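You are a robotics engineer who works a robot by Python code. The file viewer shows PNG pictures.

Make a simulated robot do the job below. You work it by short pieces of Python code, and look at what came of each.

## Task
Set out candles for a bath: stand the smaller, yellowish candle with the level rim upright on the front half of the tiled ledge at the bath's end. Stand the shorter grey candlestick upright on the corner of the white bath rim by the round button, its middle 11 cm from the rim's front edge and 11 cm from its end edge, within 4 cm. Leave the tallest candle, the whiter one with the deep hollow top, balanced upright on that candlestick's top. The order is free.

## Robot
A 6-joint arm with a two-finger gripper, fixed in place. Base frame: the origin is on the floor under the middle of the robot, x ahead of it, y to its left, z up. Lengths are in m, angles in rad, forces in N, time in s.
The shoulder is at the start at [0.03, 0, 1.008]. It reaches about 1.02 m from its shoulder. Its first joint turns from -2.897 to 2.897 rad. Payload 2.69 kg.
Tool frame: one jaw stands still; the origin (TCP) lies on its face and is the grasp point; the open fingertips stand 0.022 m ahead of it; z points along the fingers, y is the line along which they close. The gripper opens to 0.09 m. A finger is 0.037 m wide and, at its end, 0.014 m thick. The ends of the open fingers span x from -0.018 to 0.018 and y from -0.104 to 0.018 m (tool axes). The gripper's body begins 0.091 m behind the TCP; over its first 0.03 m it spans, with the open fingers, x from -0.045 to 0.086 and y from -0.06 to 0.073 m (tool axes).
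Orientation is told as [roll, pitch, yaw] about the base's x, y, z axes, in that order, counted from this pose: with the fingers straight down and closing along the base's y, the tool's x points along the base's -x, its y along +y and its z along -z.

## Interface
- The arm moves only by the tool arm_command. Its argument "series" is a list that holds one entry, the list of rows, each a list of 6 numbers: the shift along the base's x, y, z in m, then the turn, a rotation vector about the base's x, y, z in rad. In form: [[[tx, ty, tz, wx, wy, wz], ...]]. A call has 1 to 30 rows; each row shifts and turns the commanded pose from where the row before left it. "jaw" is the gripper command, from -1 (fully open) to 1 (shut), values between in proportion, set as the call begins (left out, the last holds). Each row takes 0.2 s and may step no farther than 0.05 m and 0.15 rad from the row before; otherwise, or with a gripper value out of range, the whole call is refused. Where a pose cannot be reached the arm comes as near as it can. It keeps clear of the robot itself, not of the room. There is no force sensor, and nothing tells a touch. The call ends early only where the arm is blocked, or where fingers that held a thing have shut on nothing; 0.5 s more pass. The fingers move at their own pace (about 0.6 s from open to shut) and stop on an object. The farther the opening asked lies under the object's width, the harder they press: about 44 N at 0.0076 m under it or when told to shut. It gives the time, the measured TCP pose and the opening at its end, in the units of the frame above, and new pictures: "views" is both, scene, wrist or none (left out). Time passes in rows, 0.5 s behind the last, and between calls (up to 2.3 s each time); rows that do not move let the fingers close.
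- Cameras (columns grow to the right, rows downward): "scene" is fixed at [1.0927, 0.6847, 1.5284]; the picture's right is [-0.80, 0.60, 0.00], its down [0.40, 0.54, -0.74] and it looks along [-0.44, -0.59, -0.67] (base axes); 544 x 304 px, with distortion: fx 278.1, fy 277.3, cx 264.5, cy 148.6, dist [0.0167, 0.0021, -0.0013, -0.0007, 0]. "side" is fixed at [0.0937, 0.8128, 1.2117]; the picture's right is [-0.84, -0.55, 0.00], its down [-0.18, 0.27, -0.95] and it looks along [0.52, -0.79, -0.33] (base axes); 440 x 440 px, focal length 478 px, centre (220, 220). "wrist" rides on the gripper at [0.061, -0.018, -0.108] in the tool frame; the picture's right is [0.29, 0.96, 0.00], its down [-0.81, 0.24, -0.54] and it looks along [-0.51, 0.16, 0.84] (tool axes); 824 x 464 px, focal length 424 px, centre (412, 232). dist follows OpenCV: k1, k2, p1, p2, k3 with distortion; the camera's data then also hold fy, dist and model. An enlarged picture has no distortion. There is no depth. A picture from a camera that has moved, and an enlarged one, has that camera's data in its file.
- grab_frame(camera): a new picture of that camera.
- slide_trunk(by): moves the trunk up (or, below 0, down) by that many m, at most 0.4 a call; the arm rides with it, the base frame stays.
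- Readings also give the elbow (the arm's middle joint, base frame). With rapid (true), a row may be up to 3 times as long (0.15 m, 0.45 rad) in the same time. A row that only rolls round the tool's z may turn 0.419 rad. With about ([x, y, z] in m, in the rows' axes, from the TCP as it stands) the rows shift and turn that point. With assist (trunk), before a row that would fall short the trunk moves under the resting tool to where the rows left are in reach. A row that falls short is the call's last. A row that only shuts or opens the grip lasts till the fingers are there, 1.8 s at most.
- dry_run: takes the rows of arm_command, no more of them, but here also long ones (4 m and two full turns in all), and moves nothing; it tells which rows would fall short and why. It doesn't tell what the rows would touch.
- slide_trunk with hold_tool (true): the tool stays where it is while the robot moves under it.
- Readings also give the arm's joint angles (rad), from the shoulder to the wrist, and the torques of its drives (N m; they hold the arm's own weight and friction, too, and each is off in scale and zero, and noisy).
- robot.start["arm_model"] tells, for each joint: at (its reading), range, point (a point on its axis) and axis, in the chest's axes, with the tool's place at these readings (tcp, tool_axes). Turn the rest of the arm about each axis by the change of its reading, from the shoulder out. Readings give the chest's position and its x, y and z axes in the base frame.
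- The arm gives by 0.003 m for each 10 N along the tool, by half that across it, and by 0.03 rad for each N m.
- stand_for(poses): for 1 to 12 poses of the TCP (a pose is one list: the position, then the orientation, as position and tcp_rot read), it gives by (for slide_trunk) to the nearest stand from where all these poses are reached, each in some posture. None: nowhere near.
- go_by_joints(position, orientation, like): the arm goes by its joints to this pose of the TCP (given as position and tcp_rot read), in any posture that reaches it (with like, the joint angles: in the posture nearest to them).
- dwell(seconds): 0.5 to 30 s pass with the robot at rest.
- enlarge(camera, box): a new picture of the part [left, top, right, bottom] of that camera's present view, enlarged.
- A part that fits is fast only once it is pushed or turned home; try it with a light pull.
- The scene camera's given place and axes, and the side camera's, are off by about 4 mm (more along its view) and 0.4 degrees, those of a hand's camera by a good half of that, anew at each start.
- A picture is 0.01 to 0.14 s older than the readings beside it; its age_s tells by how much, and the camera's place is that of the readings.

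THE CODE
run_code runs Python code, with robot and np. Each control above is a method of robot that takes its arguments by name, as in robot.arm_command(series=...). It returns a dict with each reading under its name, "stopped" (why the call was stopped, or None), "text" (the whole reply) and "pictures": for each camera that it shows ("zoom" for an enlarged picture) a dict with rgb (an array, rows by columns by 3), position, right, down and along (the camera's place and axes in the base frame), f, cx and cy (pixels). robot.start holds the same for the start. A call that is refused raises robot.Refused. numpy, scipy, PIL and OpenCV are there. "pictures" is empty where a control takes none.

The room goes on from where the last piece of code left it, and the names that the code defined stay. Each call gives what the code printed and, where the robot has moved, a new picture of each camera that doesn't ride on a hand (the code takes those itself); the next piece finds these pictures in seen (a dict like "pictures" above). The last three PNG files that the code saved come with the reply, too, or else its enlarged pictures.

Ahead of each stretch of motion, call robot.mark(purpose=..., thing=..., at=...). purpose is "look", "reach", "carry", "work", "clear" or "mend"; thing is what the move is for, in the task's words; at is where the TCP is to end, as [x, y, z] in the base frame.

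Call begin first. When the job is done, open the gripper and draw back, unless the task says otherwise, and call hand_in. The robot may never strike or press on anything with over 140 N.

Request:
begin()

```text
The code runs in /workdir/runs/start0.
t: 0.0
position: [0.5292, 0.2915, 1.2022]
tcp_rot: [-0.001, 0.003, -0.001]
grip_width: 0.09
joint angles: [-0.529, 0.435, 0.0, 1.016, 0.0, 1.688, 0.529]
joint torques: [-3.16, -21.75, 0.3, -8.35, 0.09, 0.06, 0.22]
elbow: [0.2096, 0.1043, 1.3576]
trunk travel left (down, up): [-0.077, 0.463]
chest position: [0.0022, 0.0009, 1.0071]
chest axes: [[1.0, 0.0004, -0.0027], [-0.0004, 1.0, -0.0013], [0.0027, 0.0013, 1.0]]
at 0 s; pictures: scene, side
```

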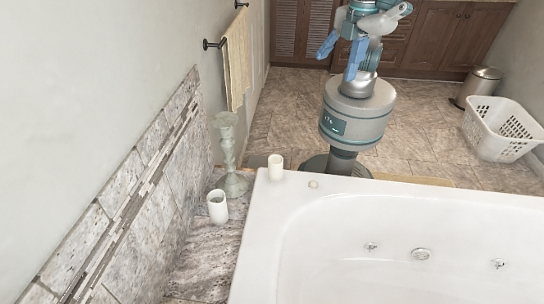

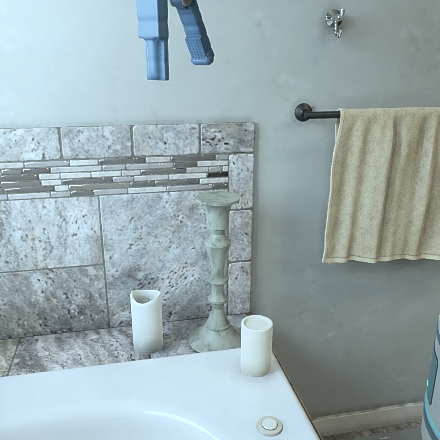

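```python
import numpy as np
from PIL import Image
print(robot.start.keys())
print(robot.start['text'])
print(robot.start['arm_model'])
for k,v in robot.start['pictures'].items():
    print(k,{a:b for a,b in v.items() if a!='rgb'})
def save(p,n):
    Image.fromarray(np.asarray(p['rgb']).astype(np.uint8)).save(n)
r=robot.enlarge(camera='scene',box=[170,90,340,240]); z1=r['pictures']['zoom']; save(z1,'z1.png')
r=robot.enlarge(camera='side',box=[110,170,340,440]); z2=r['pictures']['zoom']; save(z2,'z2.png')
r=robot.grab_frame(camera='wrist'); w0=r['pictures']['wrist']; save(w0,'w0.png')
for v in (z1,z2,w0): print({a:b for a,b in v.items() if a!='rgb'}, v['rgb'].shape)
```

```text
dict_keys(['stopped', 'text', 't', 'position', 'tcp_rot', 'grip_width', 'joint angles', 'joint torques', 'elbow', 'trunk travel left (down, up)', 'chest position', 'chest axes', 'pictures', 'arm_model'])
t: 0.0
position: [0.5292, 0.2915, 1.2022]
tcp_rot: [-0.001, 0.003, -0.001]
grip_width: 0.09
joint angles: [-0.529, 0.435, 0.0, 1.016, 0.0, 1.688, 0.529]
joint torques: [-3.16, -21.75, 0.3, -8.35, 0.09, 0.06, 0.22]
elbow: [0.2096, 0.1043, 1.3576]
trunk travel left (down, up): [-0.077, 0.463]
chest position: [0.0022, 0.0009, 1.0071]
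chest axes: [[1.0, 0.0004, -0.0027], [-0.0004, 1.0, -0.0013], [0.0027, 0.0013, 1.0]]
{'at': [-0.52866, 0.43546, 0.0, 1.01613, -0.0007, 1.68843, 0.52814], 'range': [[-2.86234, 2.86234], [-1.46608, 2.05949], [0.0, 0.0], [0.03491, 2.56563], [-2.86234, 2.86234], [-2.00713, 2.00713], [-3.00197, 3.00197]], 'point': [[0.0277, -0.0011, -0.1724], [0.0273, -0.0013, 0.0007], [0.0713, 0.0244, 0.1112], [0.205, 0.1026, 0.3524], [0.3035, 0.1601, 0.4063], [0.5217, 0.2876, 0.4374], [0.522, 0.2877, 0.3674]], 'axis': [[0.0027, 0.0013, -1.0], [-0.5043, 0.8635, -0.0002], [0.0, 0.0, 0.0], [-0.5043, 0.8635, -0.0002], [0.857, 0.5006, 0.122], [-0.5043, 0.8635, -0.0009], [0.0045, 0.0016, -1.0]], 'slides': [False, False, False, False, False, False, False], 'tcp': [0.5228, 0.2879, 0.1994], 'tool_axes': [[-1.0, -0.0003, -0.0045], [-0.0003, 1.0, 0.0016], [0.0045, 0.0016, -1.0]]}
scene {'position': array([1.0927, 0.6847, 1.5284]), 'right': array([-0.8014,  0.5981,  0.    ]), 'down': array([ 0.4008,  0.5371, -0.7422]), 'along': array([-0.4439, -0.5948, -0.6702]), 'f': 278.1, 'cx': 264.5, 'cy': 148.6, 'fy': 277.3, 'dist': array([ 0.0167,  0.0021, -0.0013, -0.0007,  0.    ]), 'model': 'radial', 'age_s': 0.031}
wrist {'position': array([0.4682, 0.2728, 1.3108]), 'right': array([-0.2891,  0.9573, -0.0014]), 'down': array([0.8073, 0.2446, 0.537 ]), 'along': array([ 0.5144,  0.1542, -0.8436]), 'f': 423.8, 'cx': 412.0, 'cy': 232.0, 'age_s': 0.043}
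side {'position': array([0.0937, 0.8128, 1.2117]), 'right': array([-0.8371, -0.547 ,  0.    ]), 'down': array([-0.1778,  0.2721, -0.9457]), 'along': array([ 0.5173, -0.7917, -0.325 ]), 'f': 477.5, 'cx': 220.0, 'cy': 220.0, 'age_s': 0.018}
{'position': array([1.0927, 0.6847, 1.5284]), 'right': array([-0.8014,  0.5981,  0.    ]), 'down': array([ 0.4008,  0.5371, -0.7422]), 'along': array([-0.4439, -0.5948, -0.6702]), 'f': 568.5, 'cx': 291.1, 'cy': 119.8, 'age_s': 0.031} (307, 544, 3)
{'position': array([0.0937, 0.8128, 1.2117]), 'right': array([-0.8371, -0.547 ,  0.    ]), 'down': array([-0.1778,  0.2721, -0.9457]), 'along': array([ 0.5173, -0.7917, -0.325 ]), 'f': 778.2, 'cx': 211.9, 'cy': 81.5, 'age_s': 0.018} (440, 440, 3)
{'position': array([0.4682, 0.2728, 1.3108]), 'right': array([-0.2891,  0.9573, -0.0014]), 'down': array([0.8073, 0.2446, 0.537 ]), 'along': array([ 0.5144,  0.1542, -0.8436]), 'f': 423.8, 'cx': 412.0, 'cy': 232.0, 'age_s': 0.043} (464, 824, 3)
at 0 s; pictures: z1.png, z2.png, w0.png
```

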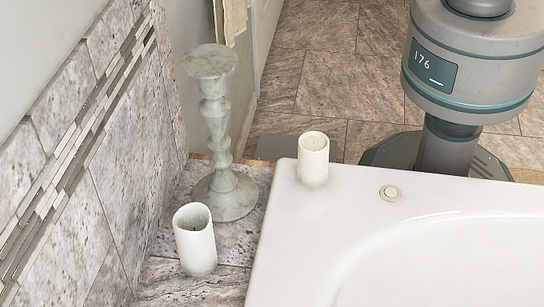

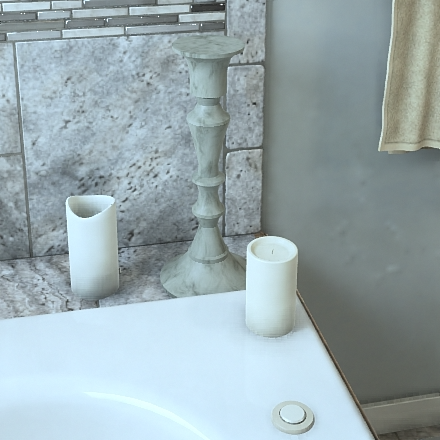

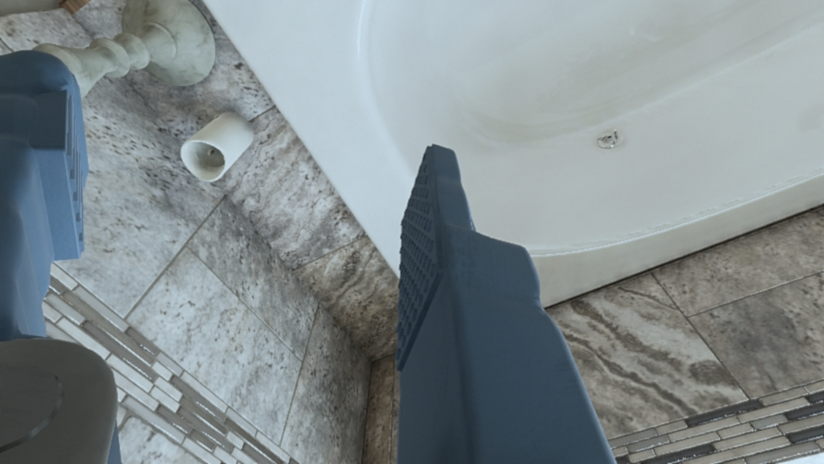

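```python
def info(v): return {a:b for a,b in v.items() if a!='rgb'}
def zoom(cam,box,name,scale=2):
    r=robot.enlarge(camera=cam,box=box); z=r['pictures']['zoom']
    im=Image.fromarray(np.asarray(z['rgb']).astype(np.uint8))
    im=im.resize((im.width*scale,im.height*scale),Image.BICUBIC); im.save(name)
    z=dict(z); z['rgb']=np.array(im); z['f']*=scale; z['cx']=z['cx']*scale; z['cy']=z['cy']*scale
    print(name,z['f'],z['cx'],z['cy'],z['rgb'].shape)
    return z
A1=zoom('scene',[185,100,315,235],'a1.png',3)
B1=zoom('side',[115,180,295,390],'b1.png',2)
C1=zoom('wrist',[0,0,330,200],'c1.png',1)
```

```text
a1.png 1894.1999999999998 913.8000000000001 331.5 (921, 1632, 3)
b1.png 2001.0 502.8 167.6 (880, 880, 3)
c1.png 983.1 955.8 538.2 (464, 824, 3)
at 0 s; pictures: a1.png, b1.png, c1.png
```

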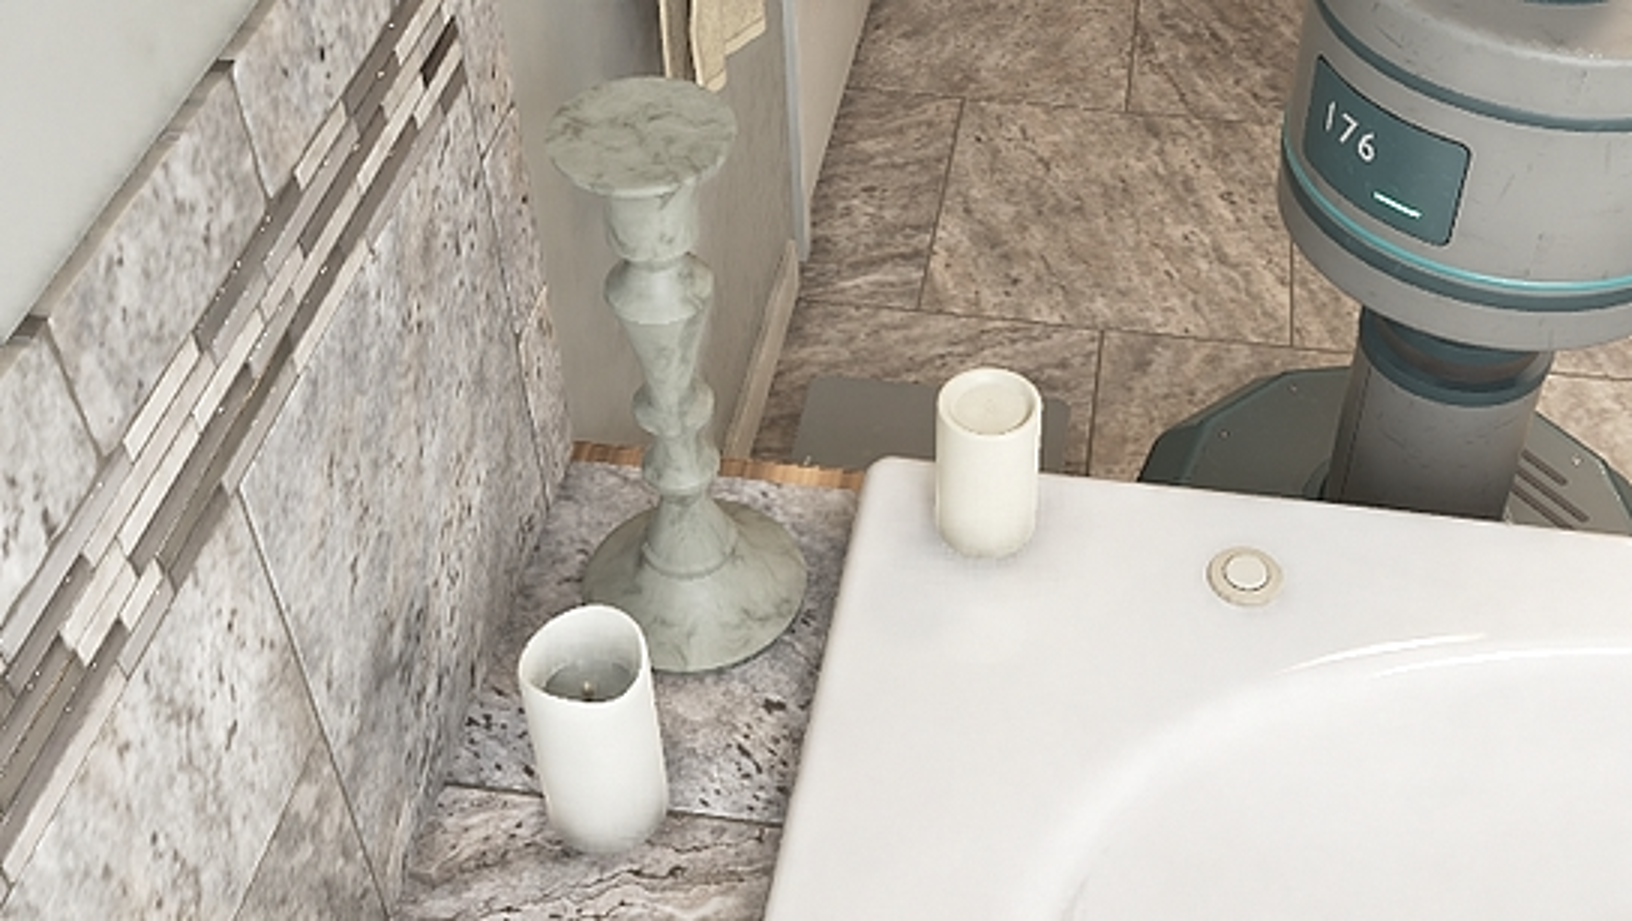

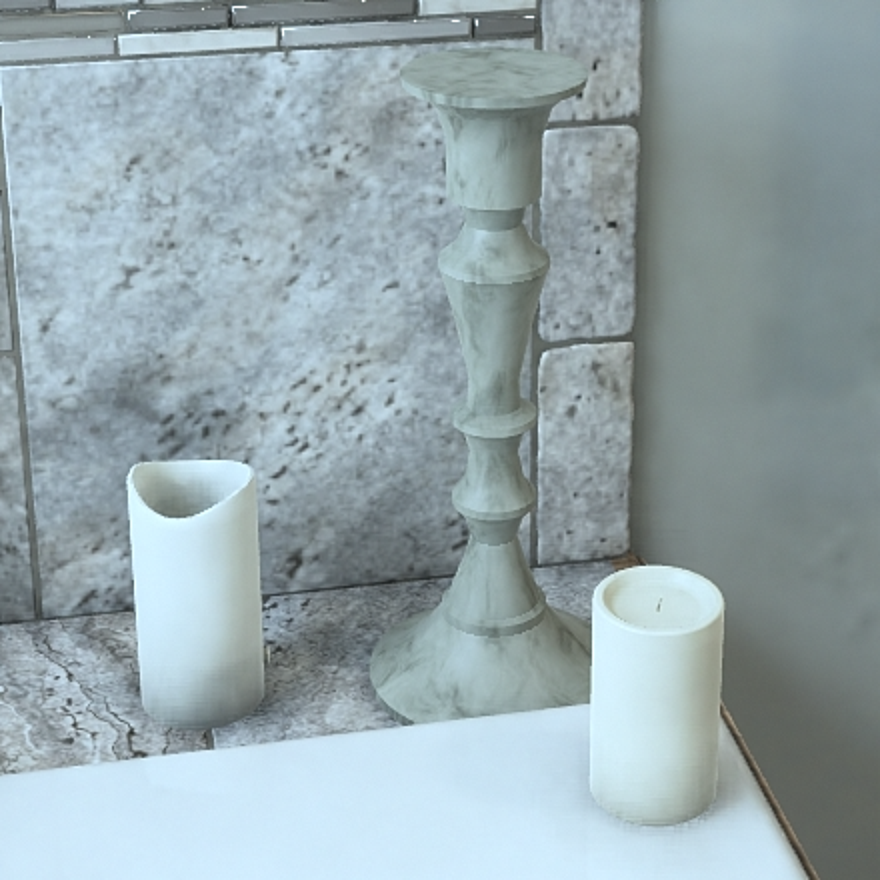

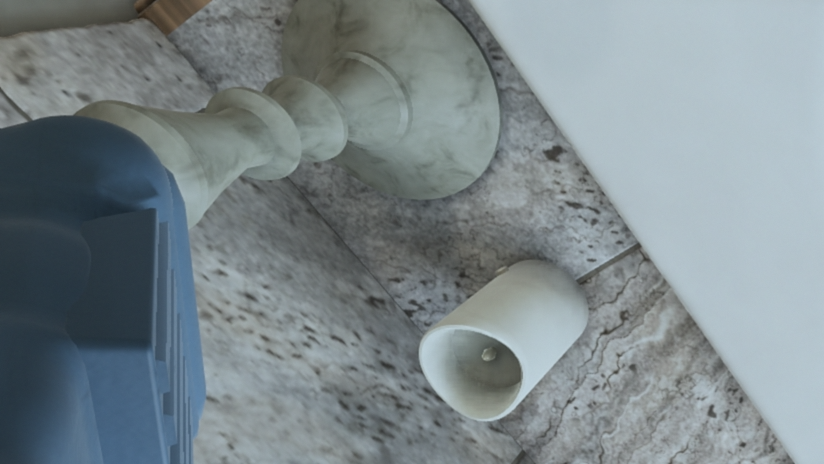

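```python
def ray(c,u,v):
    d=np.array(c['along'])+np.array(c['right'])*(u-c['cx'])/c['f']+np.array(c['down'])*(v-c['cy'])/c.get('fy',c['f'])
    return np.array(c['position'],float),d/np.linalg.norm(d)
def tri(*obs):
    M=np.zeros((3,3));b=np.zeros(3);rs=[]
    for c,u,v in obs:
        o,d=ray(c,u,v);P=np.eye(3)-np.outer(d,d);M+=P;b+=P@o;rs.append((o,P))
    x=np.linalg.solve(M,b)
    return x,[round(float(np.linalg.norm(P@(x-o))),4) for o,P in rs]
def onz(c,u,v,z):
    o,d=ray(c,u,v);return o+d*(z-o[2])/d[2]
def proj(c,p):
    q=np.asarray(p,float)-np.array(c['position']);zz=q@np.array(c['along'])
    return np.stack([c['cx']+c['f']*(q@np.array(c['right']))/zz,c['cy']+c.get('fy',c['f'])*(q@np.array(c['down']))/zz],-1)
np.set_printoptions(precision=4,suppress=True)
print('stick top',tri((A1,641,131),(B1,494,73)))
print('small top',tri((A1,989,401),(B1,659,598)))
print('tall top',tri((A1,584,653),(B1,191,483),(C1,471,372)))
B0=dict(z2)
print('button',tri((A1,1245,571),(B0,292,413)))
print('ledge corner wall',tri((A1,574,443),(B1,632,555)))
print('tall wick',tri((A1,587,688),(C1,488,355)))
```

```text
stick top (array([ 0.6968, -0.1032,  0.8939]), [0.0023, 0.0023])
small top (array([0.5232, 0.0043, 0.6639]), [0.0025, 0.0025])
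tall top (array([0.8342, 0.0181, 0.6492]), [0.0041, 0.0042, 0.0025])
button (array([0.4146, 0.1489, 0.5547]), [0.0022, 0.0022])
ledge corner wall (array([ 0.6958, -0.2779,  0.4994]), [0.003, 0.003])
tall wick (array([0.835 , 0.0185, 0.6226]), [0.0012, 0.0012])
at 0 s; pictures: none, as the robot has not moved
```

```python
A2=zoom('scene',[240,140,340,196],'a2.png',3)
B2=zoom('side',[215,310,345,440],'b2.png',2)
B3=zoom('side',[125,185,305,365],'b3.png',3)
```

```text
a2.png 4541.4 399.90000000000003 142.2 (921, 1632, 3)
b2.png 3232.4 33.8 -609.2 (880, 880, 3)
b3.png 3501.6000000000004 696.5999999999999 256.79999999999995 (1320, 1320, 3)
at 0 s; pictures: a2.png, b2.png, b3.png
```

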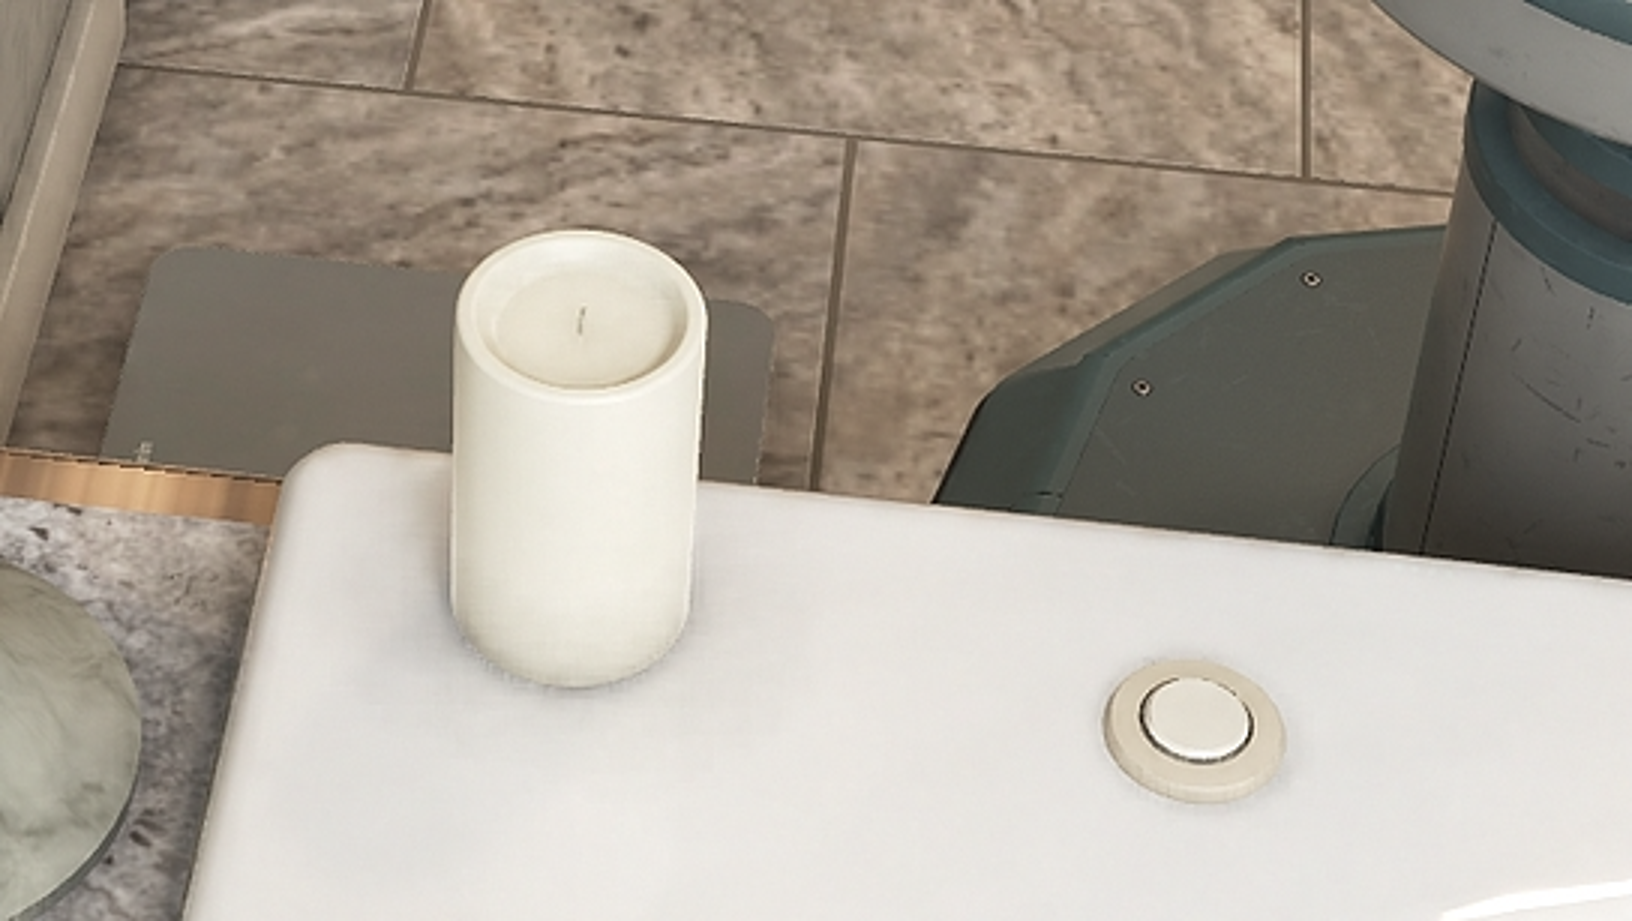

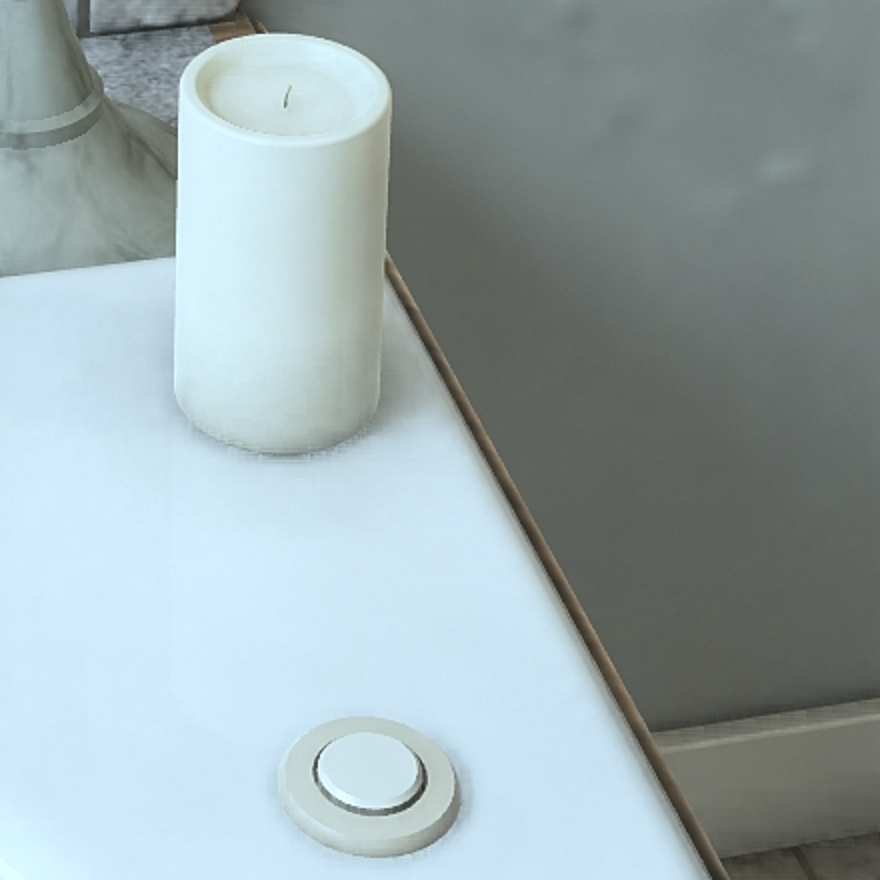

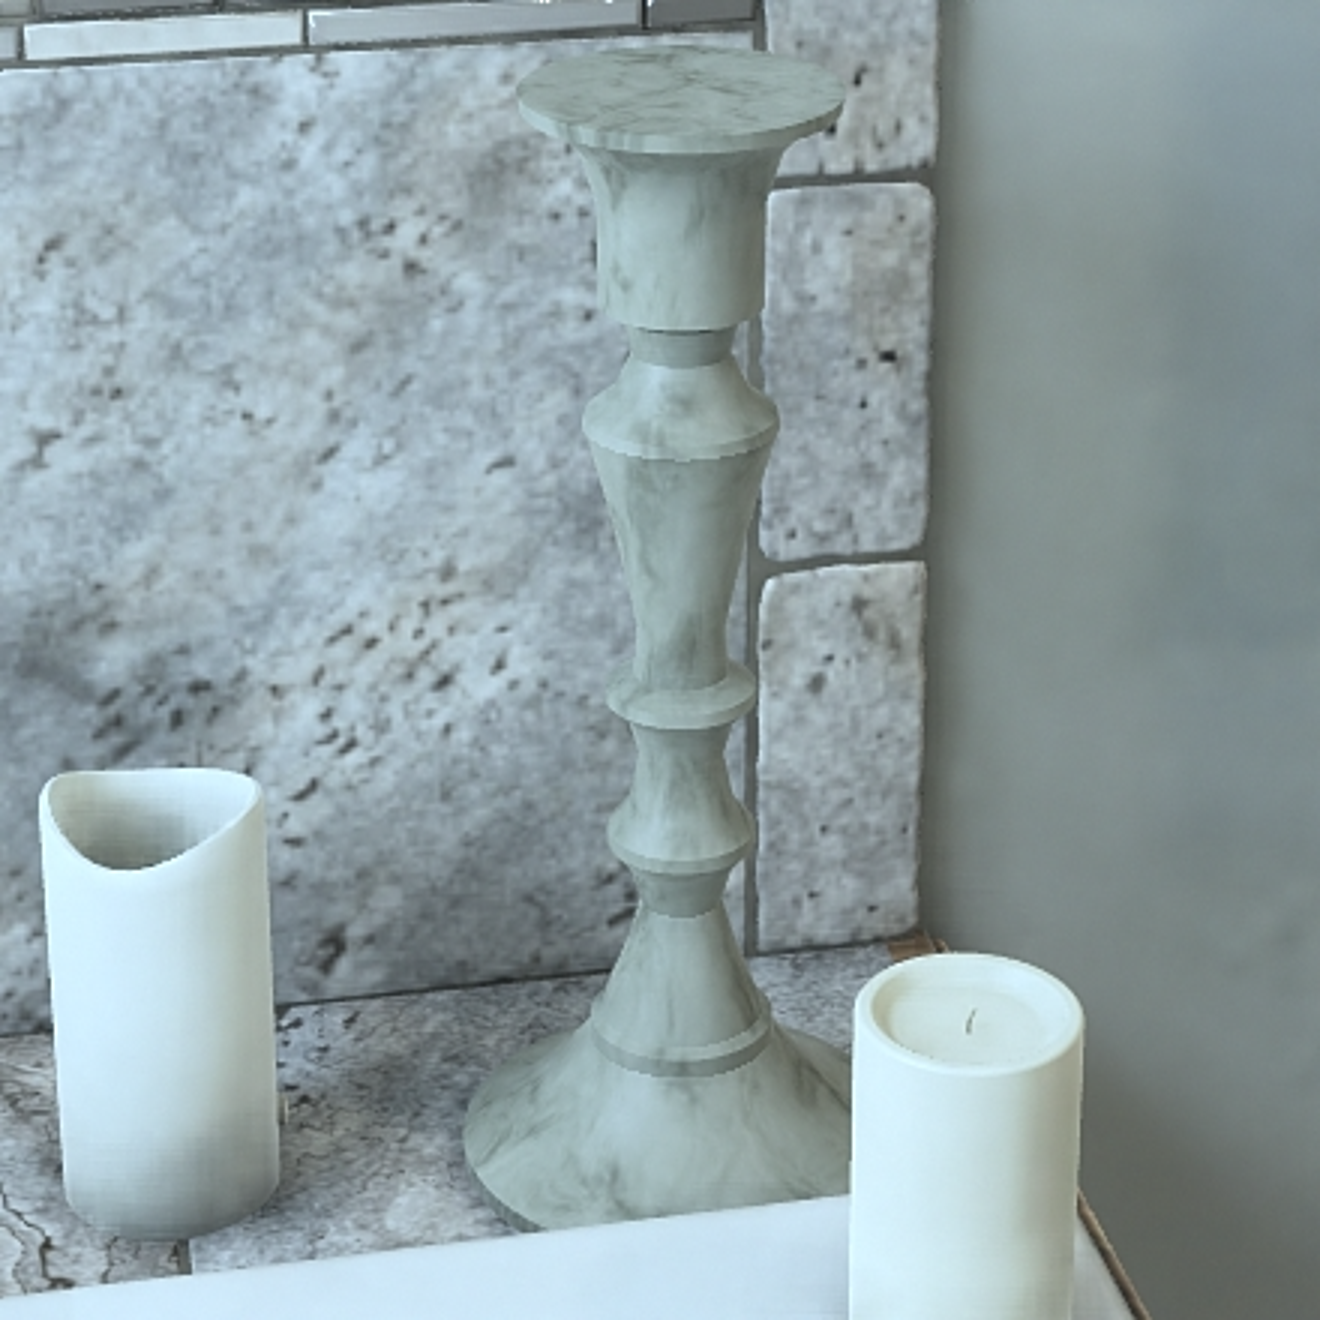

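```python
from scipy.optimize import least_squares
print('wick',tri((A2,580,335),(B2,285,108)),tri((A2,583,308),(B2,291,86)))
print('button',tri((A2,1197,717),(B2,369,768)))
def circ_res(c,u,v,x,y,z,r):
    t=np.linspace(0,2*np.pi,1441);P=np.stack([x+r*np.cos(t),y+r*np.sin(t),z+0*t],1)
    q=proj(c,P);d=np.linalg.norm(q-[u,v],axis=1);i=d.argmin()
    p=onz(c,u,v,z);s=np.sign(np.hypot(p[0]-x,p[1]-y)-r)
    return s*d[i]/c['f']*np.linalg.norm(P[i]-c['position'])
def fitc(obs,x0):
    s=least_squares(lambda p:[circ_res(c,u,v,*p) for c,u,v in obs],x0,diff_step=1e-3,x_scale=0.01)
    return s.x,np.abs(s.fun).max()
print('small top',fitc([(A2,456,315),(A2,582,230),(A2,707,318),(A2,582,405),(B2,179,90),(B2,287,33),(B2,392,92),(B2,287,148)],[.523,.004,.664,.035]))
print('stick top',fitc([(A1,546,135),(A1,641,77),(A1,737,128),(A1,641,186),(B3,517,92),(B3,681,47),(B3,845,92),(B3,681,139)],[.697,-.103,.894,.05]))
# bottoms: the z at which the nearest rim point matches
def bottomz(c,u,v,x,y,r):
    o,d=ray(c,u,v);h=np.hypot(x-o[0],y-o[1])-r
    return o[2]+d[2]*h/np.hypot(d[0],d[1])
print('small bottom',bottomz(A2,570,688,.523,.004,.033),bottomz(B2,277,455,.523,.004,.033))
print('tall bottom',bottomz(A1,608,853,.835,.0185,.035),bottomz(B3,175,1240,.835,.0185,.035),bottomz(C1,572,275,.835,.0185,.035))
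def width(c,u0,u1,v,x,y):
    o,d=ray(c,(u0+u1)/2,v);h=np.hypot(x-o[0],y-o[1]);p=o+d*h/np.hypot(d[0],d[1])
    o,d0=ray(c,u0,v);o,d1=ray(c,u1,v)
    a=abs(np.arctan2(d0[1],d0[0])-np.arctan2(d1[1],d1[0]))
    return p,2*h*np.sin(a/2)
for n,u0,u1,v in [('top',517,845,92),('topb',518,843,106),('cup',593,770,195),('cup',597,766,240),('cupb',599,763,302),('neck',632,733,345),('bulge',583,779,420),('taper',606,756,500),('taper',624,735,580),('taper',635,726,660),('ring',606,756,697),('waist',637,724,765),('ring2',608,755,835),('neck2',640,722,897),('ring3',592,771,1025),('base',464,900,1140)]:
    print(n,*width(B3,u0,u1,v,.697,-.103))
print('tall',width(B3,41,266,830,.835,.0185),width(B3,62,279,1160,.835,.0185))
print('small',width(B2,178,390,130,.523,.004),width(B2,174,380,380,.523,.004))
for z in (0.548,):
    print('front',[onz(A2,u,v,z) for u,v in [(400,447),(750,485),(1200,533),(1630,579)]])
    print('frontB',[onz(B2,u,v,z) for u,v in [(387,280),(550,590),(708,878)]])
    print('end',[onz(A1,u,v,z) for u,v in [(862,490),(820,680),(766,915)]])
    print('endB',[onz(B1,u,v,z) for u,v in [(0,776),(300,740),(588,704)]])
    print('endC',[onz(C1,u,v,z) for u,v in [(470,0),(638,240),(793,460)]],onz(w0,398,277,z))
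print('wallbase',[onz(B1,u,v,.5) for u,v in [(0,623),(300,592),(600,561)]],[onz(w0,u,v,.5) for u,v in [(226,194),(320,303),(371,361)]])
```

```text
wick (array([0.5235, 0.0048, 0.6554]), [0.0019, 0.0019]) (array([0.5219, 0.0039, 0.6637]), [0.0021, 0.0021])
button (array([0.4139, 0.1492, 0.5548]), [0.0019, 0.0019])
small top (array([0.5234, 0.0053, 0.6627, 0.0344]), np.float64(0.0023388995355816695))
stick top (array([ 0.6964, -0.1035,  0.8943,  0.0536]), np.float64(0.0033645825959506236))
small bottom 0.5490471916397001 0.5446715634991948
tall bottom 0.5051381945158944 0.4957836814758746 0.4994032021456267
top [ 0.6978 -0.1025  0.8916] 0.1067605580453833
topb [ 0.698  -0.1024  0.8869] 0.10592913100803625
cup [ 0.6977 -0.1025  0.8563] 0.05823914524274858
cup [ 0.6977 -0.1025  0.8407] 0.055853645614949786
cupb [ 0.6979 -0.1024  0.8189] 0.05453322090380146
neck [ 0.6975 -0.1027  0.8037] 0.03373403968911562
bulge [ 0.6979 -0.1024  0.7768] 0.0659315409930171
taper [ 0.698  -0.1024  0.7476] 0.05087299902653131
taper [ 0.6984 -0.102   0.718 ] 0.03795564649426187
taper [ 0.6982 -0.1022  0.6878] 0.03137277471086594
ring [ 0.6981 -0.1023  0.6737] 0.05190049960069849
waist [ 0.6983 -0.1022  0.6475] 0.030319289285659846
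ring2 [ 0.698  -0.1023  0.6202] 0.05159310191960742
neck2 [ 0.6982 -0.1022  0.5956] 0.028972144488451337
ring3 [ 0.6981 -0.1023  0.5439] 0.06408173658448621
base [ 0.698  -0.1024  0.4962] 0.15767510230734022
tall (array([0.8349, 0.0184, 0.6362]), np.float64(0.0758832977132966)) (array([0.8354, 0.0188, 0.5052]), np.float64(0.0757726038721449))
small (array([0.5248, 0.0049, 0.6452]), np.float64(0.06833033252788252)) (array([0.5247, 0.0049, 0.5495]), np.float64(0.06836785000218269))
front [array([ 0.5249, -0.0761,  0.548 ]), array([ 0.4509, -0.0013,  0.548 ]), array([0.3573, 0.0928, 0.548 ]), array([0.2698, 0.1808, 0.548 ])]
frontB [array([ 0.5212, -0.0681,  0.548 ]), array([0.4056, 0.0487, 0.548 ]), array([0.3215, 0.1312, 0.548 ])]
end [array([ 0.5727, -0.0733,  0.548 ]), array([0.6911, 0.046 , 0.548 ]), array([0.8114, 0.1655, 0.548 ])]
endB [array([0.8235, 0.1935, 0.548 ]), array([0.7081, 0.079 , 0.548 ]), array([ 0.5916, -0.0385,  0.548 ])]
endC [array([ 0.6127, -0.031 ,  0.548 ]), array([0.7434, 0.0988, 0.548 ]), array([0.897 , 0.2523, 0.548 ])] [1.0595 0.4169 0.548 ]
wallbase [array([0.999 , 0.0325, 0.5   ]), array([ 0.858, -0.106,  0.5  ]), array([ 0.7089, -0.2525,  0.5   ])] [array([0.9858, 0.0109, 0.5   ]), array([1.235 , 0.2592, 0.5   ]), array([1.4079, 0.435 , 0.5   ])]
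at 0 s; pictures: none, as the robot has not moved
```

```python
G1=zoom('side',[125,0,225,100],'g1.png',2)
G2=zoom('scene',[295,0,435,95],'g2.png',3)
G3=zoom('scene',[0,0,544,304],'g3.png',3)
```

```text
g1.png 4202.0 836.0 1936.0 (880, 880, 3)
g2.png 2706.3 -156.3 1439.6999999999998 (921, 1632, 3)
g3.png 845.0999999999999 792.5999999999999 449.09999999999997 (921, 1632, 3)
at 0 s; pictures: g1.png, g2.png, g3.png
```

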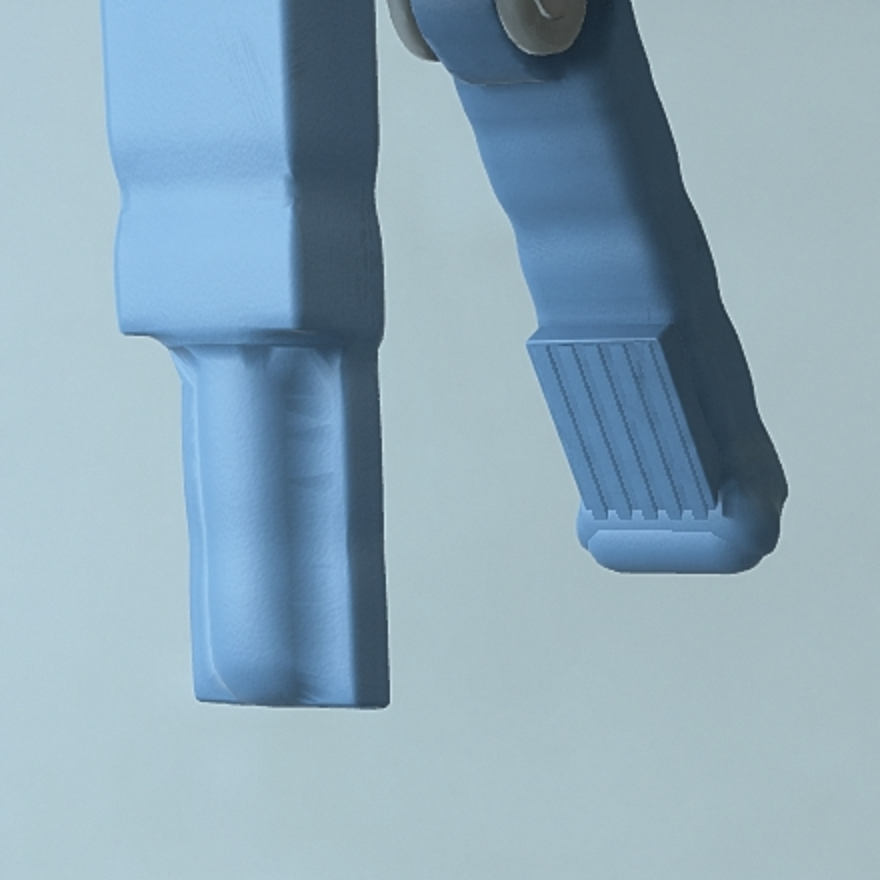

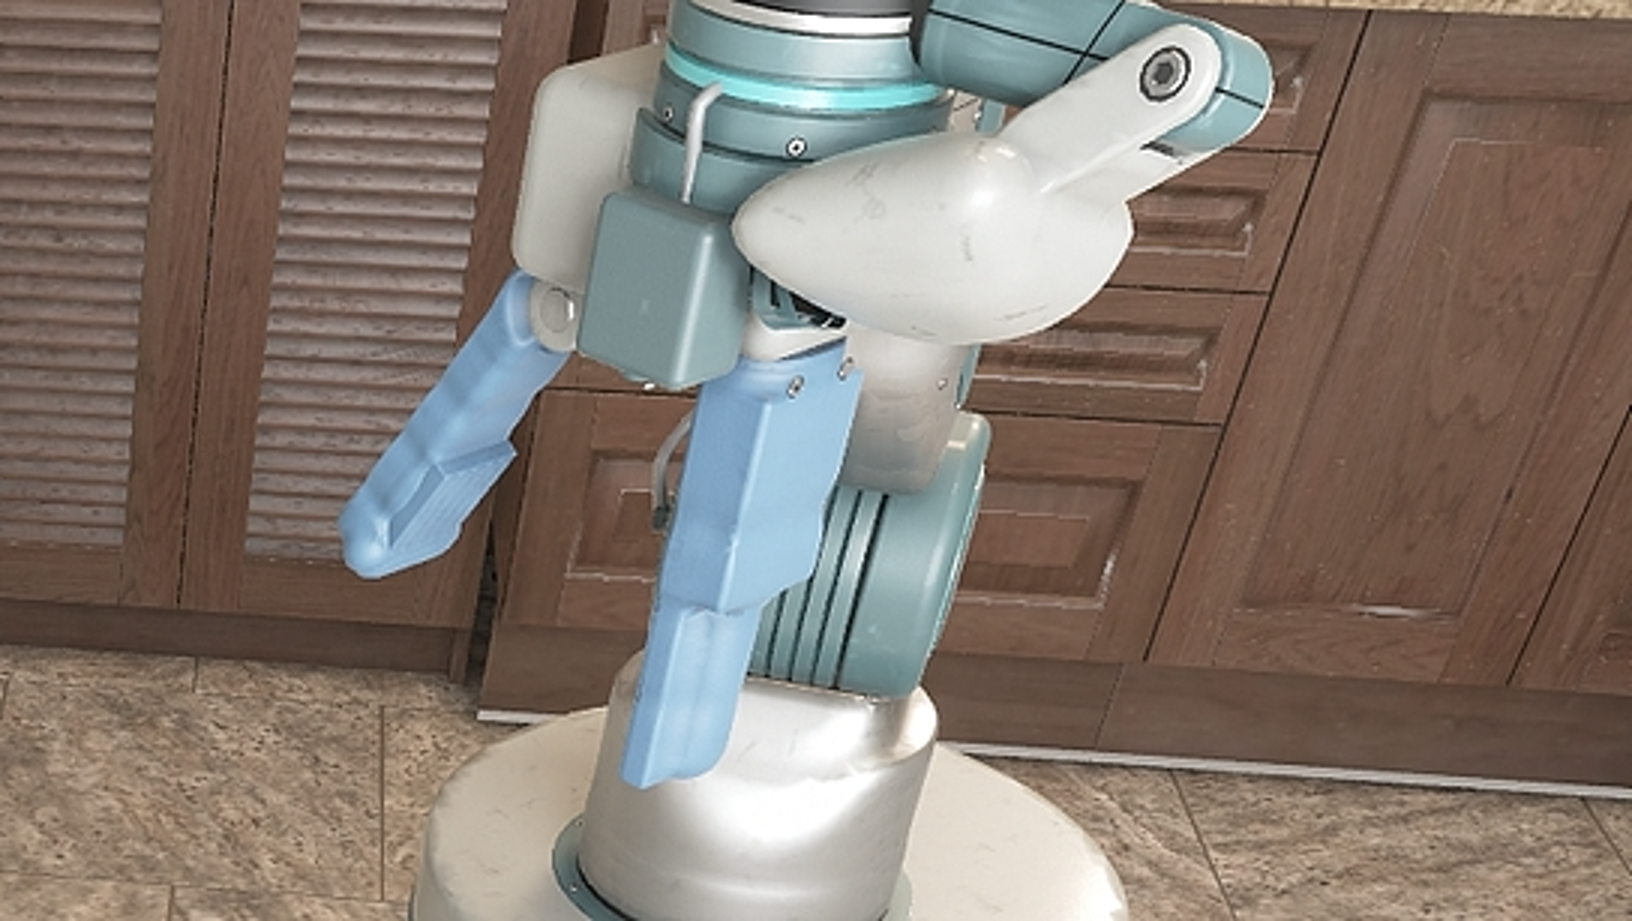

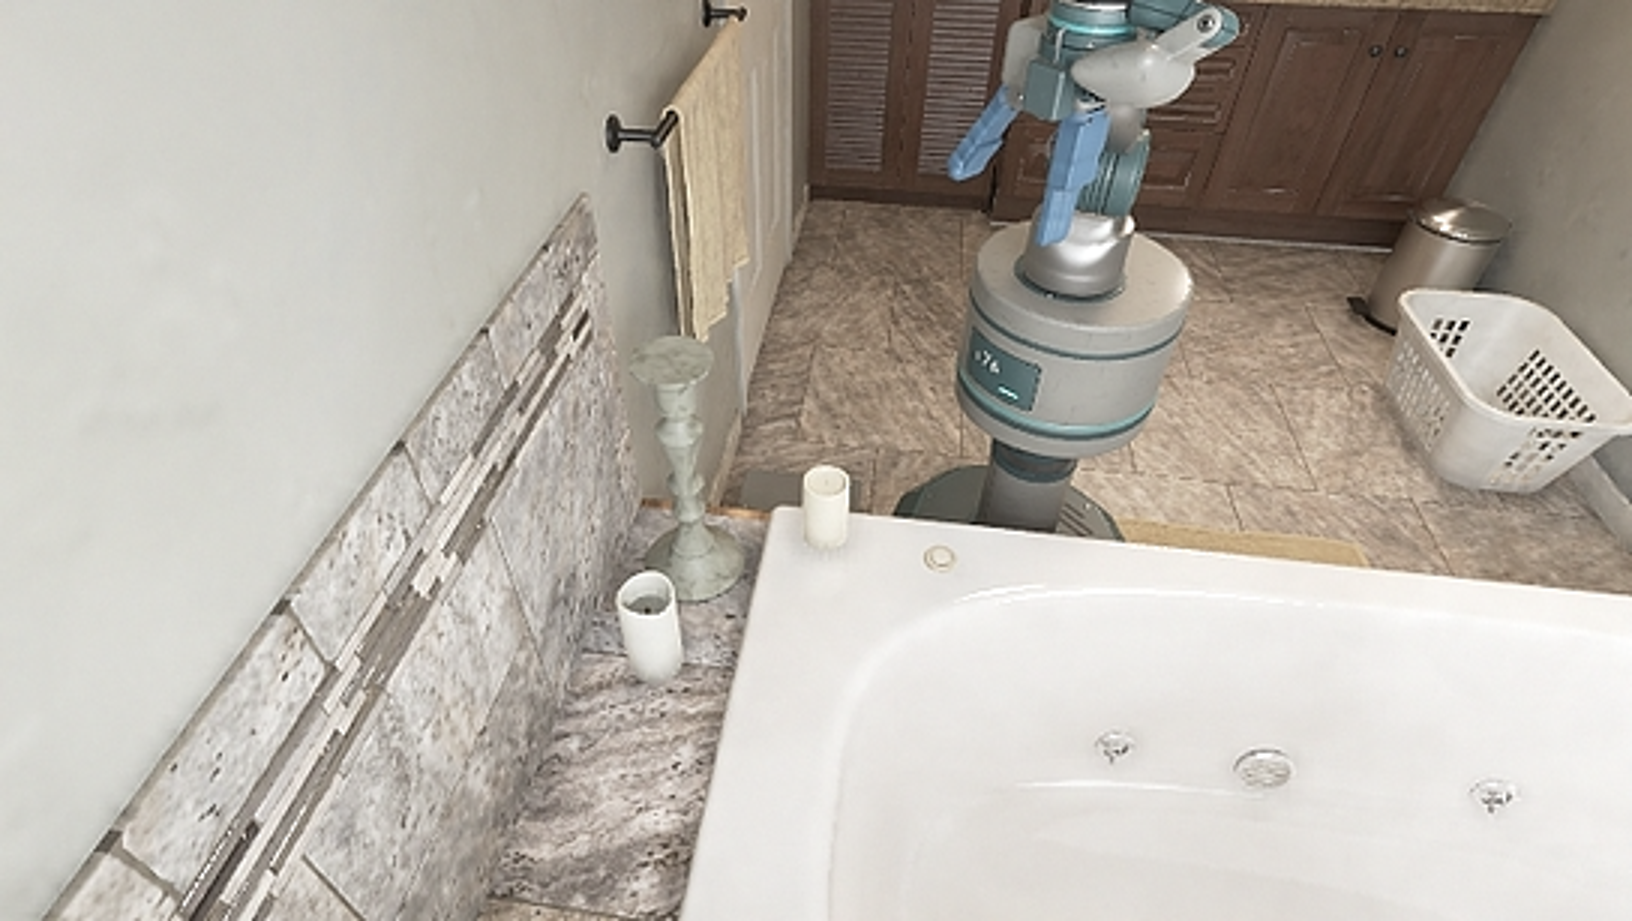

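```python
from scipy.spatial.transform import Rotation as Rot
R0=np.diag([-1.,1,-1])
def Rof(rpy): return Rot.from_euler('xyz',rpy).as_matrix()@R0
def rpyof(R): return Rot.from_matrix(R@R0).as_euler('xyz')
p0=np.array(robot.start['position']);Rs=Rof(robot.start['tcp_rot'])
def tt(x): return Rs.T@(x[0]-p0),x[1]
print('pad root -x',tt(tri((G1,528,343),(G2,447,476))))
print('pad root +x',tt(tri((G1,659,338),(G2,516,455))),tt(tri((G1,659,338),(w0,78,258))))
print('pad tip -x',tt(tri((G1,587,518),(G2,398,555))))
print('pad tip +x',tt(tri((G1,722,515),(w0,67,91))))
print('finger tip',tt(tri((G1,615,572),(G2,368,578))))
print('fixed tip',tt(tri((G1,197,702),(G2,640,789))), tt(tri((G1,388,707),(w0,432,145))))
def onx(c,u,v,xt):
    o,d=ray(c,u,v);o=Rs.T@(o-p0);d=Rs.T@d
    return o+d*(xt-o[0])/d[0]
print('hinge',onx(G2,555,308,-0.022),onx(w0,5,405,0.022))
print('fixed pad root',onx(w0,402,368,0.018),onx(w0,432,145,0.018))
print('bulb',[onx(G2,u,v,-0.03) for u,v in [(735,230),(1000,340),(1133,220),(1165,70),(1272,70)]])
print('body',[onx(G2,u,v,-0.03) for u,v in [(515,265),(540,90),(660,388)]])
G4=zoom('scene',[305,20,365,65],'g4.png',3)
```

```text
pad root -x (array([-0.0146, -0.075 , -0.0339]), [0.0011, 0.0011])
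pad root +x (array([ 0.0119, -0.0749, -0.0336]), [0.0006, 0.0006]) (array([ 0.0013, -0.0737, -0.0366]), [0.0097, 0.0097])
pad tip -x (array([-0.0135, -0.0891, -0.0065]), [0.0013, 0.0013])
pad tip +x (array([ 0.0128, -0.09  , -0.0057]), [0.0003, 0.0003])
finger tip (array([-0.0144, -0.0979,  0.0028]), [0.001, 0.001])
fixed tip (array([-0.0178,  0.008 ,  0.0205]), [0.0008, 0.0008]) (array([0.015 , 0.0018, 0.0216]), [0.0003, 0.0003])
hinge [-0.022  -0.0428 -0.0893] [ 0.022  -0.0421 -0.0867]
fixed pad root [ 0.018  -0.0072 -0.0714] [0.018  0.0004 0.0138]
bulb [array([-0.03  ,  0.0097, -0.1229]), array([-0.03  ,  0.08  , -0.1194]), array([-0.03  ,  0.1008, -0.1486]), array([-0.03  ,  0.0981, -0.1752]), array([-0.03  ,  0.1186, -0.1797])]
body [array([-0.03  , -0.0506, -0.099 ]), array([-0.03  , -0.0515, -0.138 ]), array([-0.03  , -0.0018, -0.0843])]
g4.png 5723.4 -629.7 2638.2 (921, 1632, 3)
at 0 s; pictures: g4.png
```

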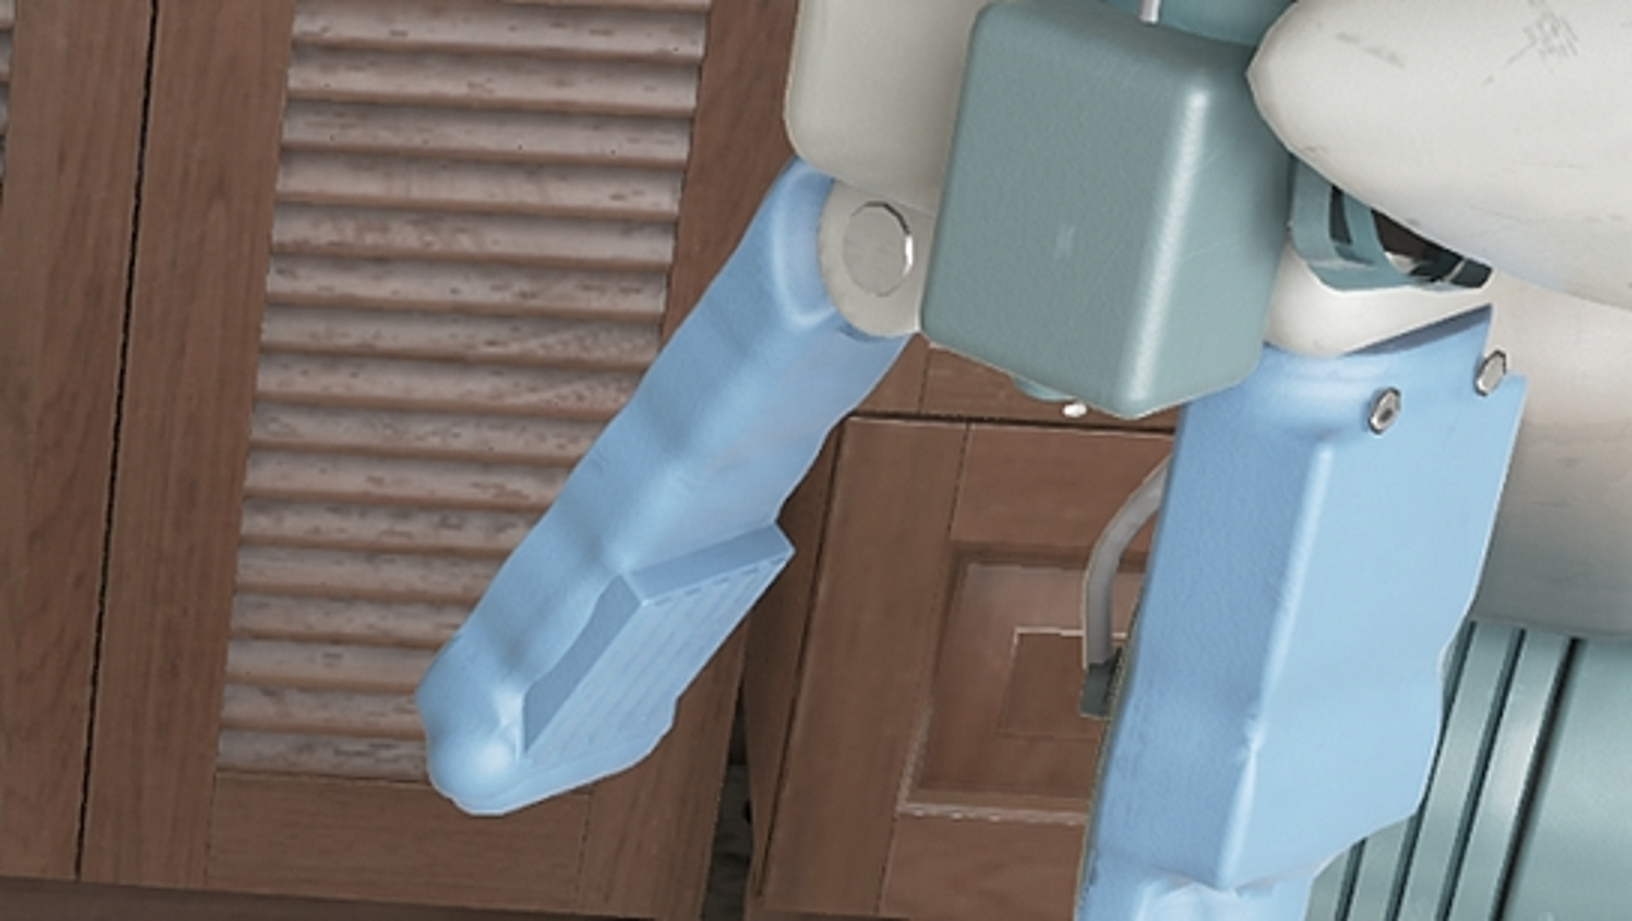

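```python
W1=zoom('wrist',[300,130,620,390],'w1.png',2)
W2=zoom('wrist',[0,70,240,280],'w2.png',2)
s2=np.sqrt(.5)
def uv(p): return np.array([(p[0]+p[1])*s2,(p[1]-p[0])*s2])
def xy(u,v): return np.array([(u-v)*s2,(u+v)*s2])
print('bath back',uv(onz(w0,545,307,.548)),uv(onz(w0,823,205,.548)),'ledge back',uv(onz(w0,371,361,.5)),uv(onz(w0,393,354,.5)))
am=robot.start['arm_model']
def fk(q,chest):
    T=np.eye(4);pts=[]
    for i in range(7):
        p=np.array(am['point'][i]);a=np.array(am['axis'][i])
        pts.append(T[:3,:3]@p+T[:3,3])
        if np.linalg.norm(a)>0:
            R=Rot.from_rotvec(a/np.linalg.norm(a)*(q[i]-am['at'][i])).as_matrix()
            M=np.eye(4);M[:3,:3]=R;M[:3,3]=p-R@p;T=T@M
    Ca=np.array(robot.start['chest axes']).T
    tcp=T[:3,:3]@np.array(am['tcp'])+T[:3,3]
    return Ca@tcp+chest,Ca@T[:3,:3]@np.array(am['tool_axes']).T,np.array(pts)@Ca.T+chest
chest0=np.array(robot.start['chest position'])
def ik(p,R,q0,chest=chest0):
    def f(q):
        a,b,_=fk(q,chest);return np.r_[a-p,0.3*Rot.from_matrix(b@R.T).as_rotvec(),q[2]]
    s=least_squares(f,q0);return s.x,np.abs(s.fun).max()
def Rg(psi,beta): return Rof([0,-np.radians(90-beta),np.radians(psi)])
print(fk(robot.start['joint angles'],chest0)[0])
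q=np.array([0,1.2,1.6,0,-.6,0.]);q=np.array([-0.1,1.2,0,1.6,0,-.6,0.])
def tcp_for(c,r,z,R): return np.r_[c[:2],z]+r*R[:,1]
S0=np.array([.524,.005]);T0=np.array([.835,.0185]);K0=np.array([.697,-.103]);S1=xy(.715,-.535);K1=xy(.424,-.347)
poses=[]
for n,c,r,z,psi,b in [('small pick',S0,.034,.628,-15,35),('small put',S1,.034,.581,-15,35),('tall pick',T0,.038,.6,-15,30),('tall put',K0,.038,.995,-15,30),('stick',K0,.028,.836,-25,5),('stick put',K1,.028,.883,-30,5)]:
    R=Rg(psi,b);p=tcp_for(c,r,z,R);qq,e=ik(p,R,q);print(n,p,qq,round(e,4),fk(qq,chest0)[2][[3,5]].ravel())
    poses.append(list(p)+list(rpyof(R)))
print(robot.stand_for(poses=poses)['text'])
```

```text
w1.png 1512.6 652.6 364.0 (928, 1648, 3)
w2.png 1872.6 1820.6 715.8 (928, 1648, 3)
bath back [ 1.2905 -0.1876] [1.2906 0.4044] ledge back [ 1.3031 -0.6879] [ 1.3074 -0.6192]
[0.5253 0.2896 1.205 ]
small pick [0.5328 0.0378 0.628 ] [-0.2743  1.1528 -0.      2.2529  0.4675 -1.1919  0.1438] 0.0 [0.4017 0.1045 1.1363 0.3445 0.0884 0.7645]
small put [0.8927 0.1601 0.581 ] [-0.3028  1.6476  0.      0.652   1.4962 -0.4554 -1.1393] 0.0 [0.4126 0.1194 0.9372 0.7044 0.2106 0.7175]
tall pick [0.8448 0.0552 0.6   ] [-0.1747  1.4302 -0.      1.1972  0.6976 -0.6071 -0.3738] 0.0 [0.4304 0.0705 1.0255 0.6457 0.1086 0.719 ]
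tall put [ 0.7068 -0.0663  0.995 ] [ 0.0264  0.4081  0.      1.9958  0.6146 -0.3585 -0.4647] 0.0 [ 0.2266 -0.0056  1.3643  0.5077 -0.0129  1.114 ]
stick [ 0.7088 -0.0776  0.836 ] [-0.0492  0.939   0.      1.9994  0.5032 -1.3044 -0.0982] 0.0 [0.3797 0.017  1.2154 0.494  0.0226 0.8567]
stick put [0.5592 0.0787 0.883 ] [-0.547   0.7634 -0.      2.2943  1.0789 -1.4436 -0.0746] 0.0 [0.2933 0.1604 1.2735 0.3539 0.1973 0.9037]
by: None
at 0 s; pictures: scene, side, w1.png, w2.png
```

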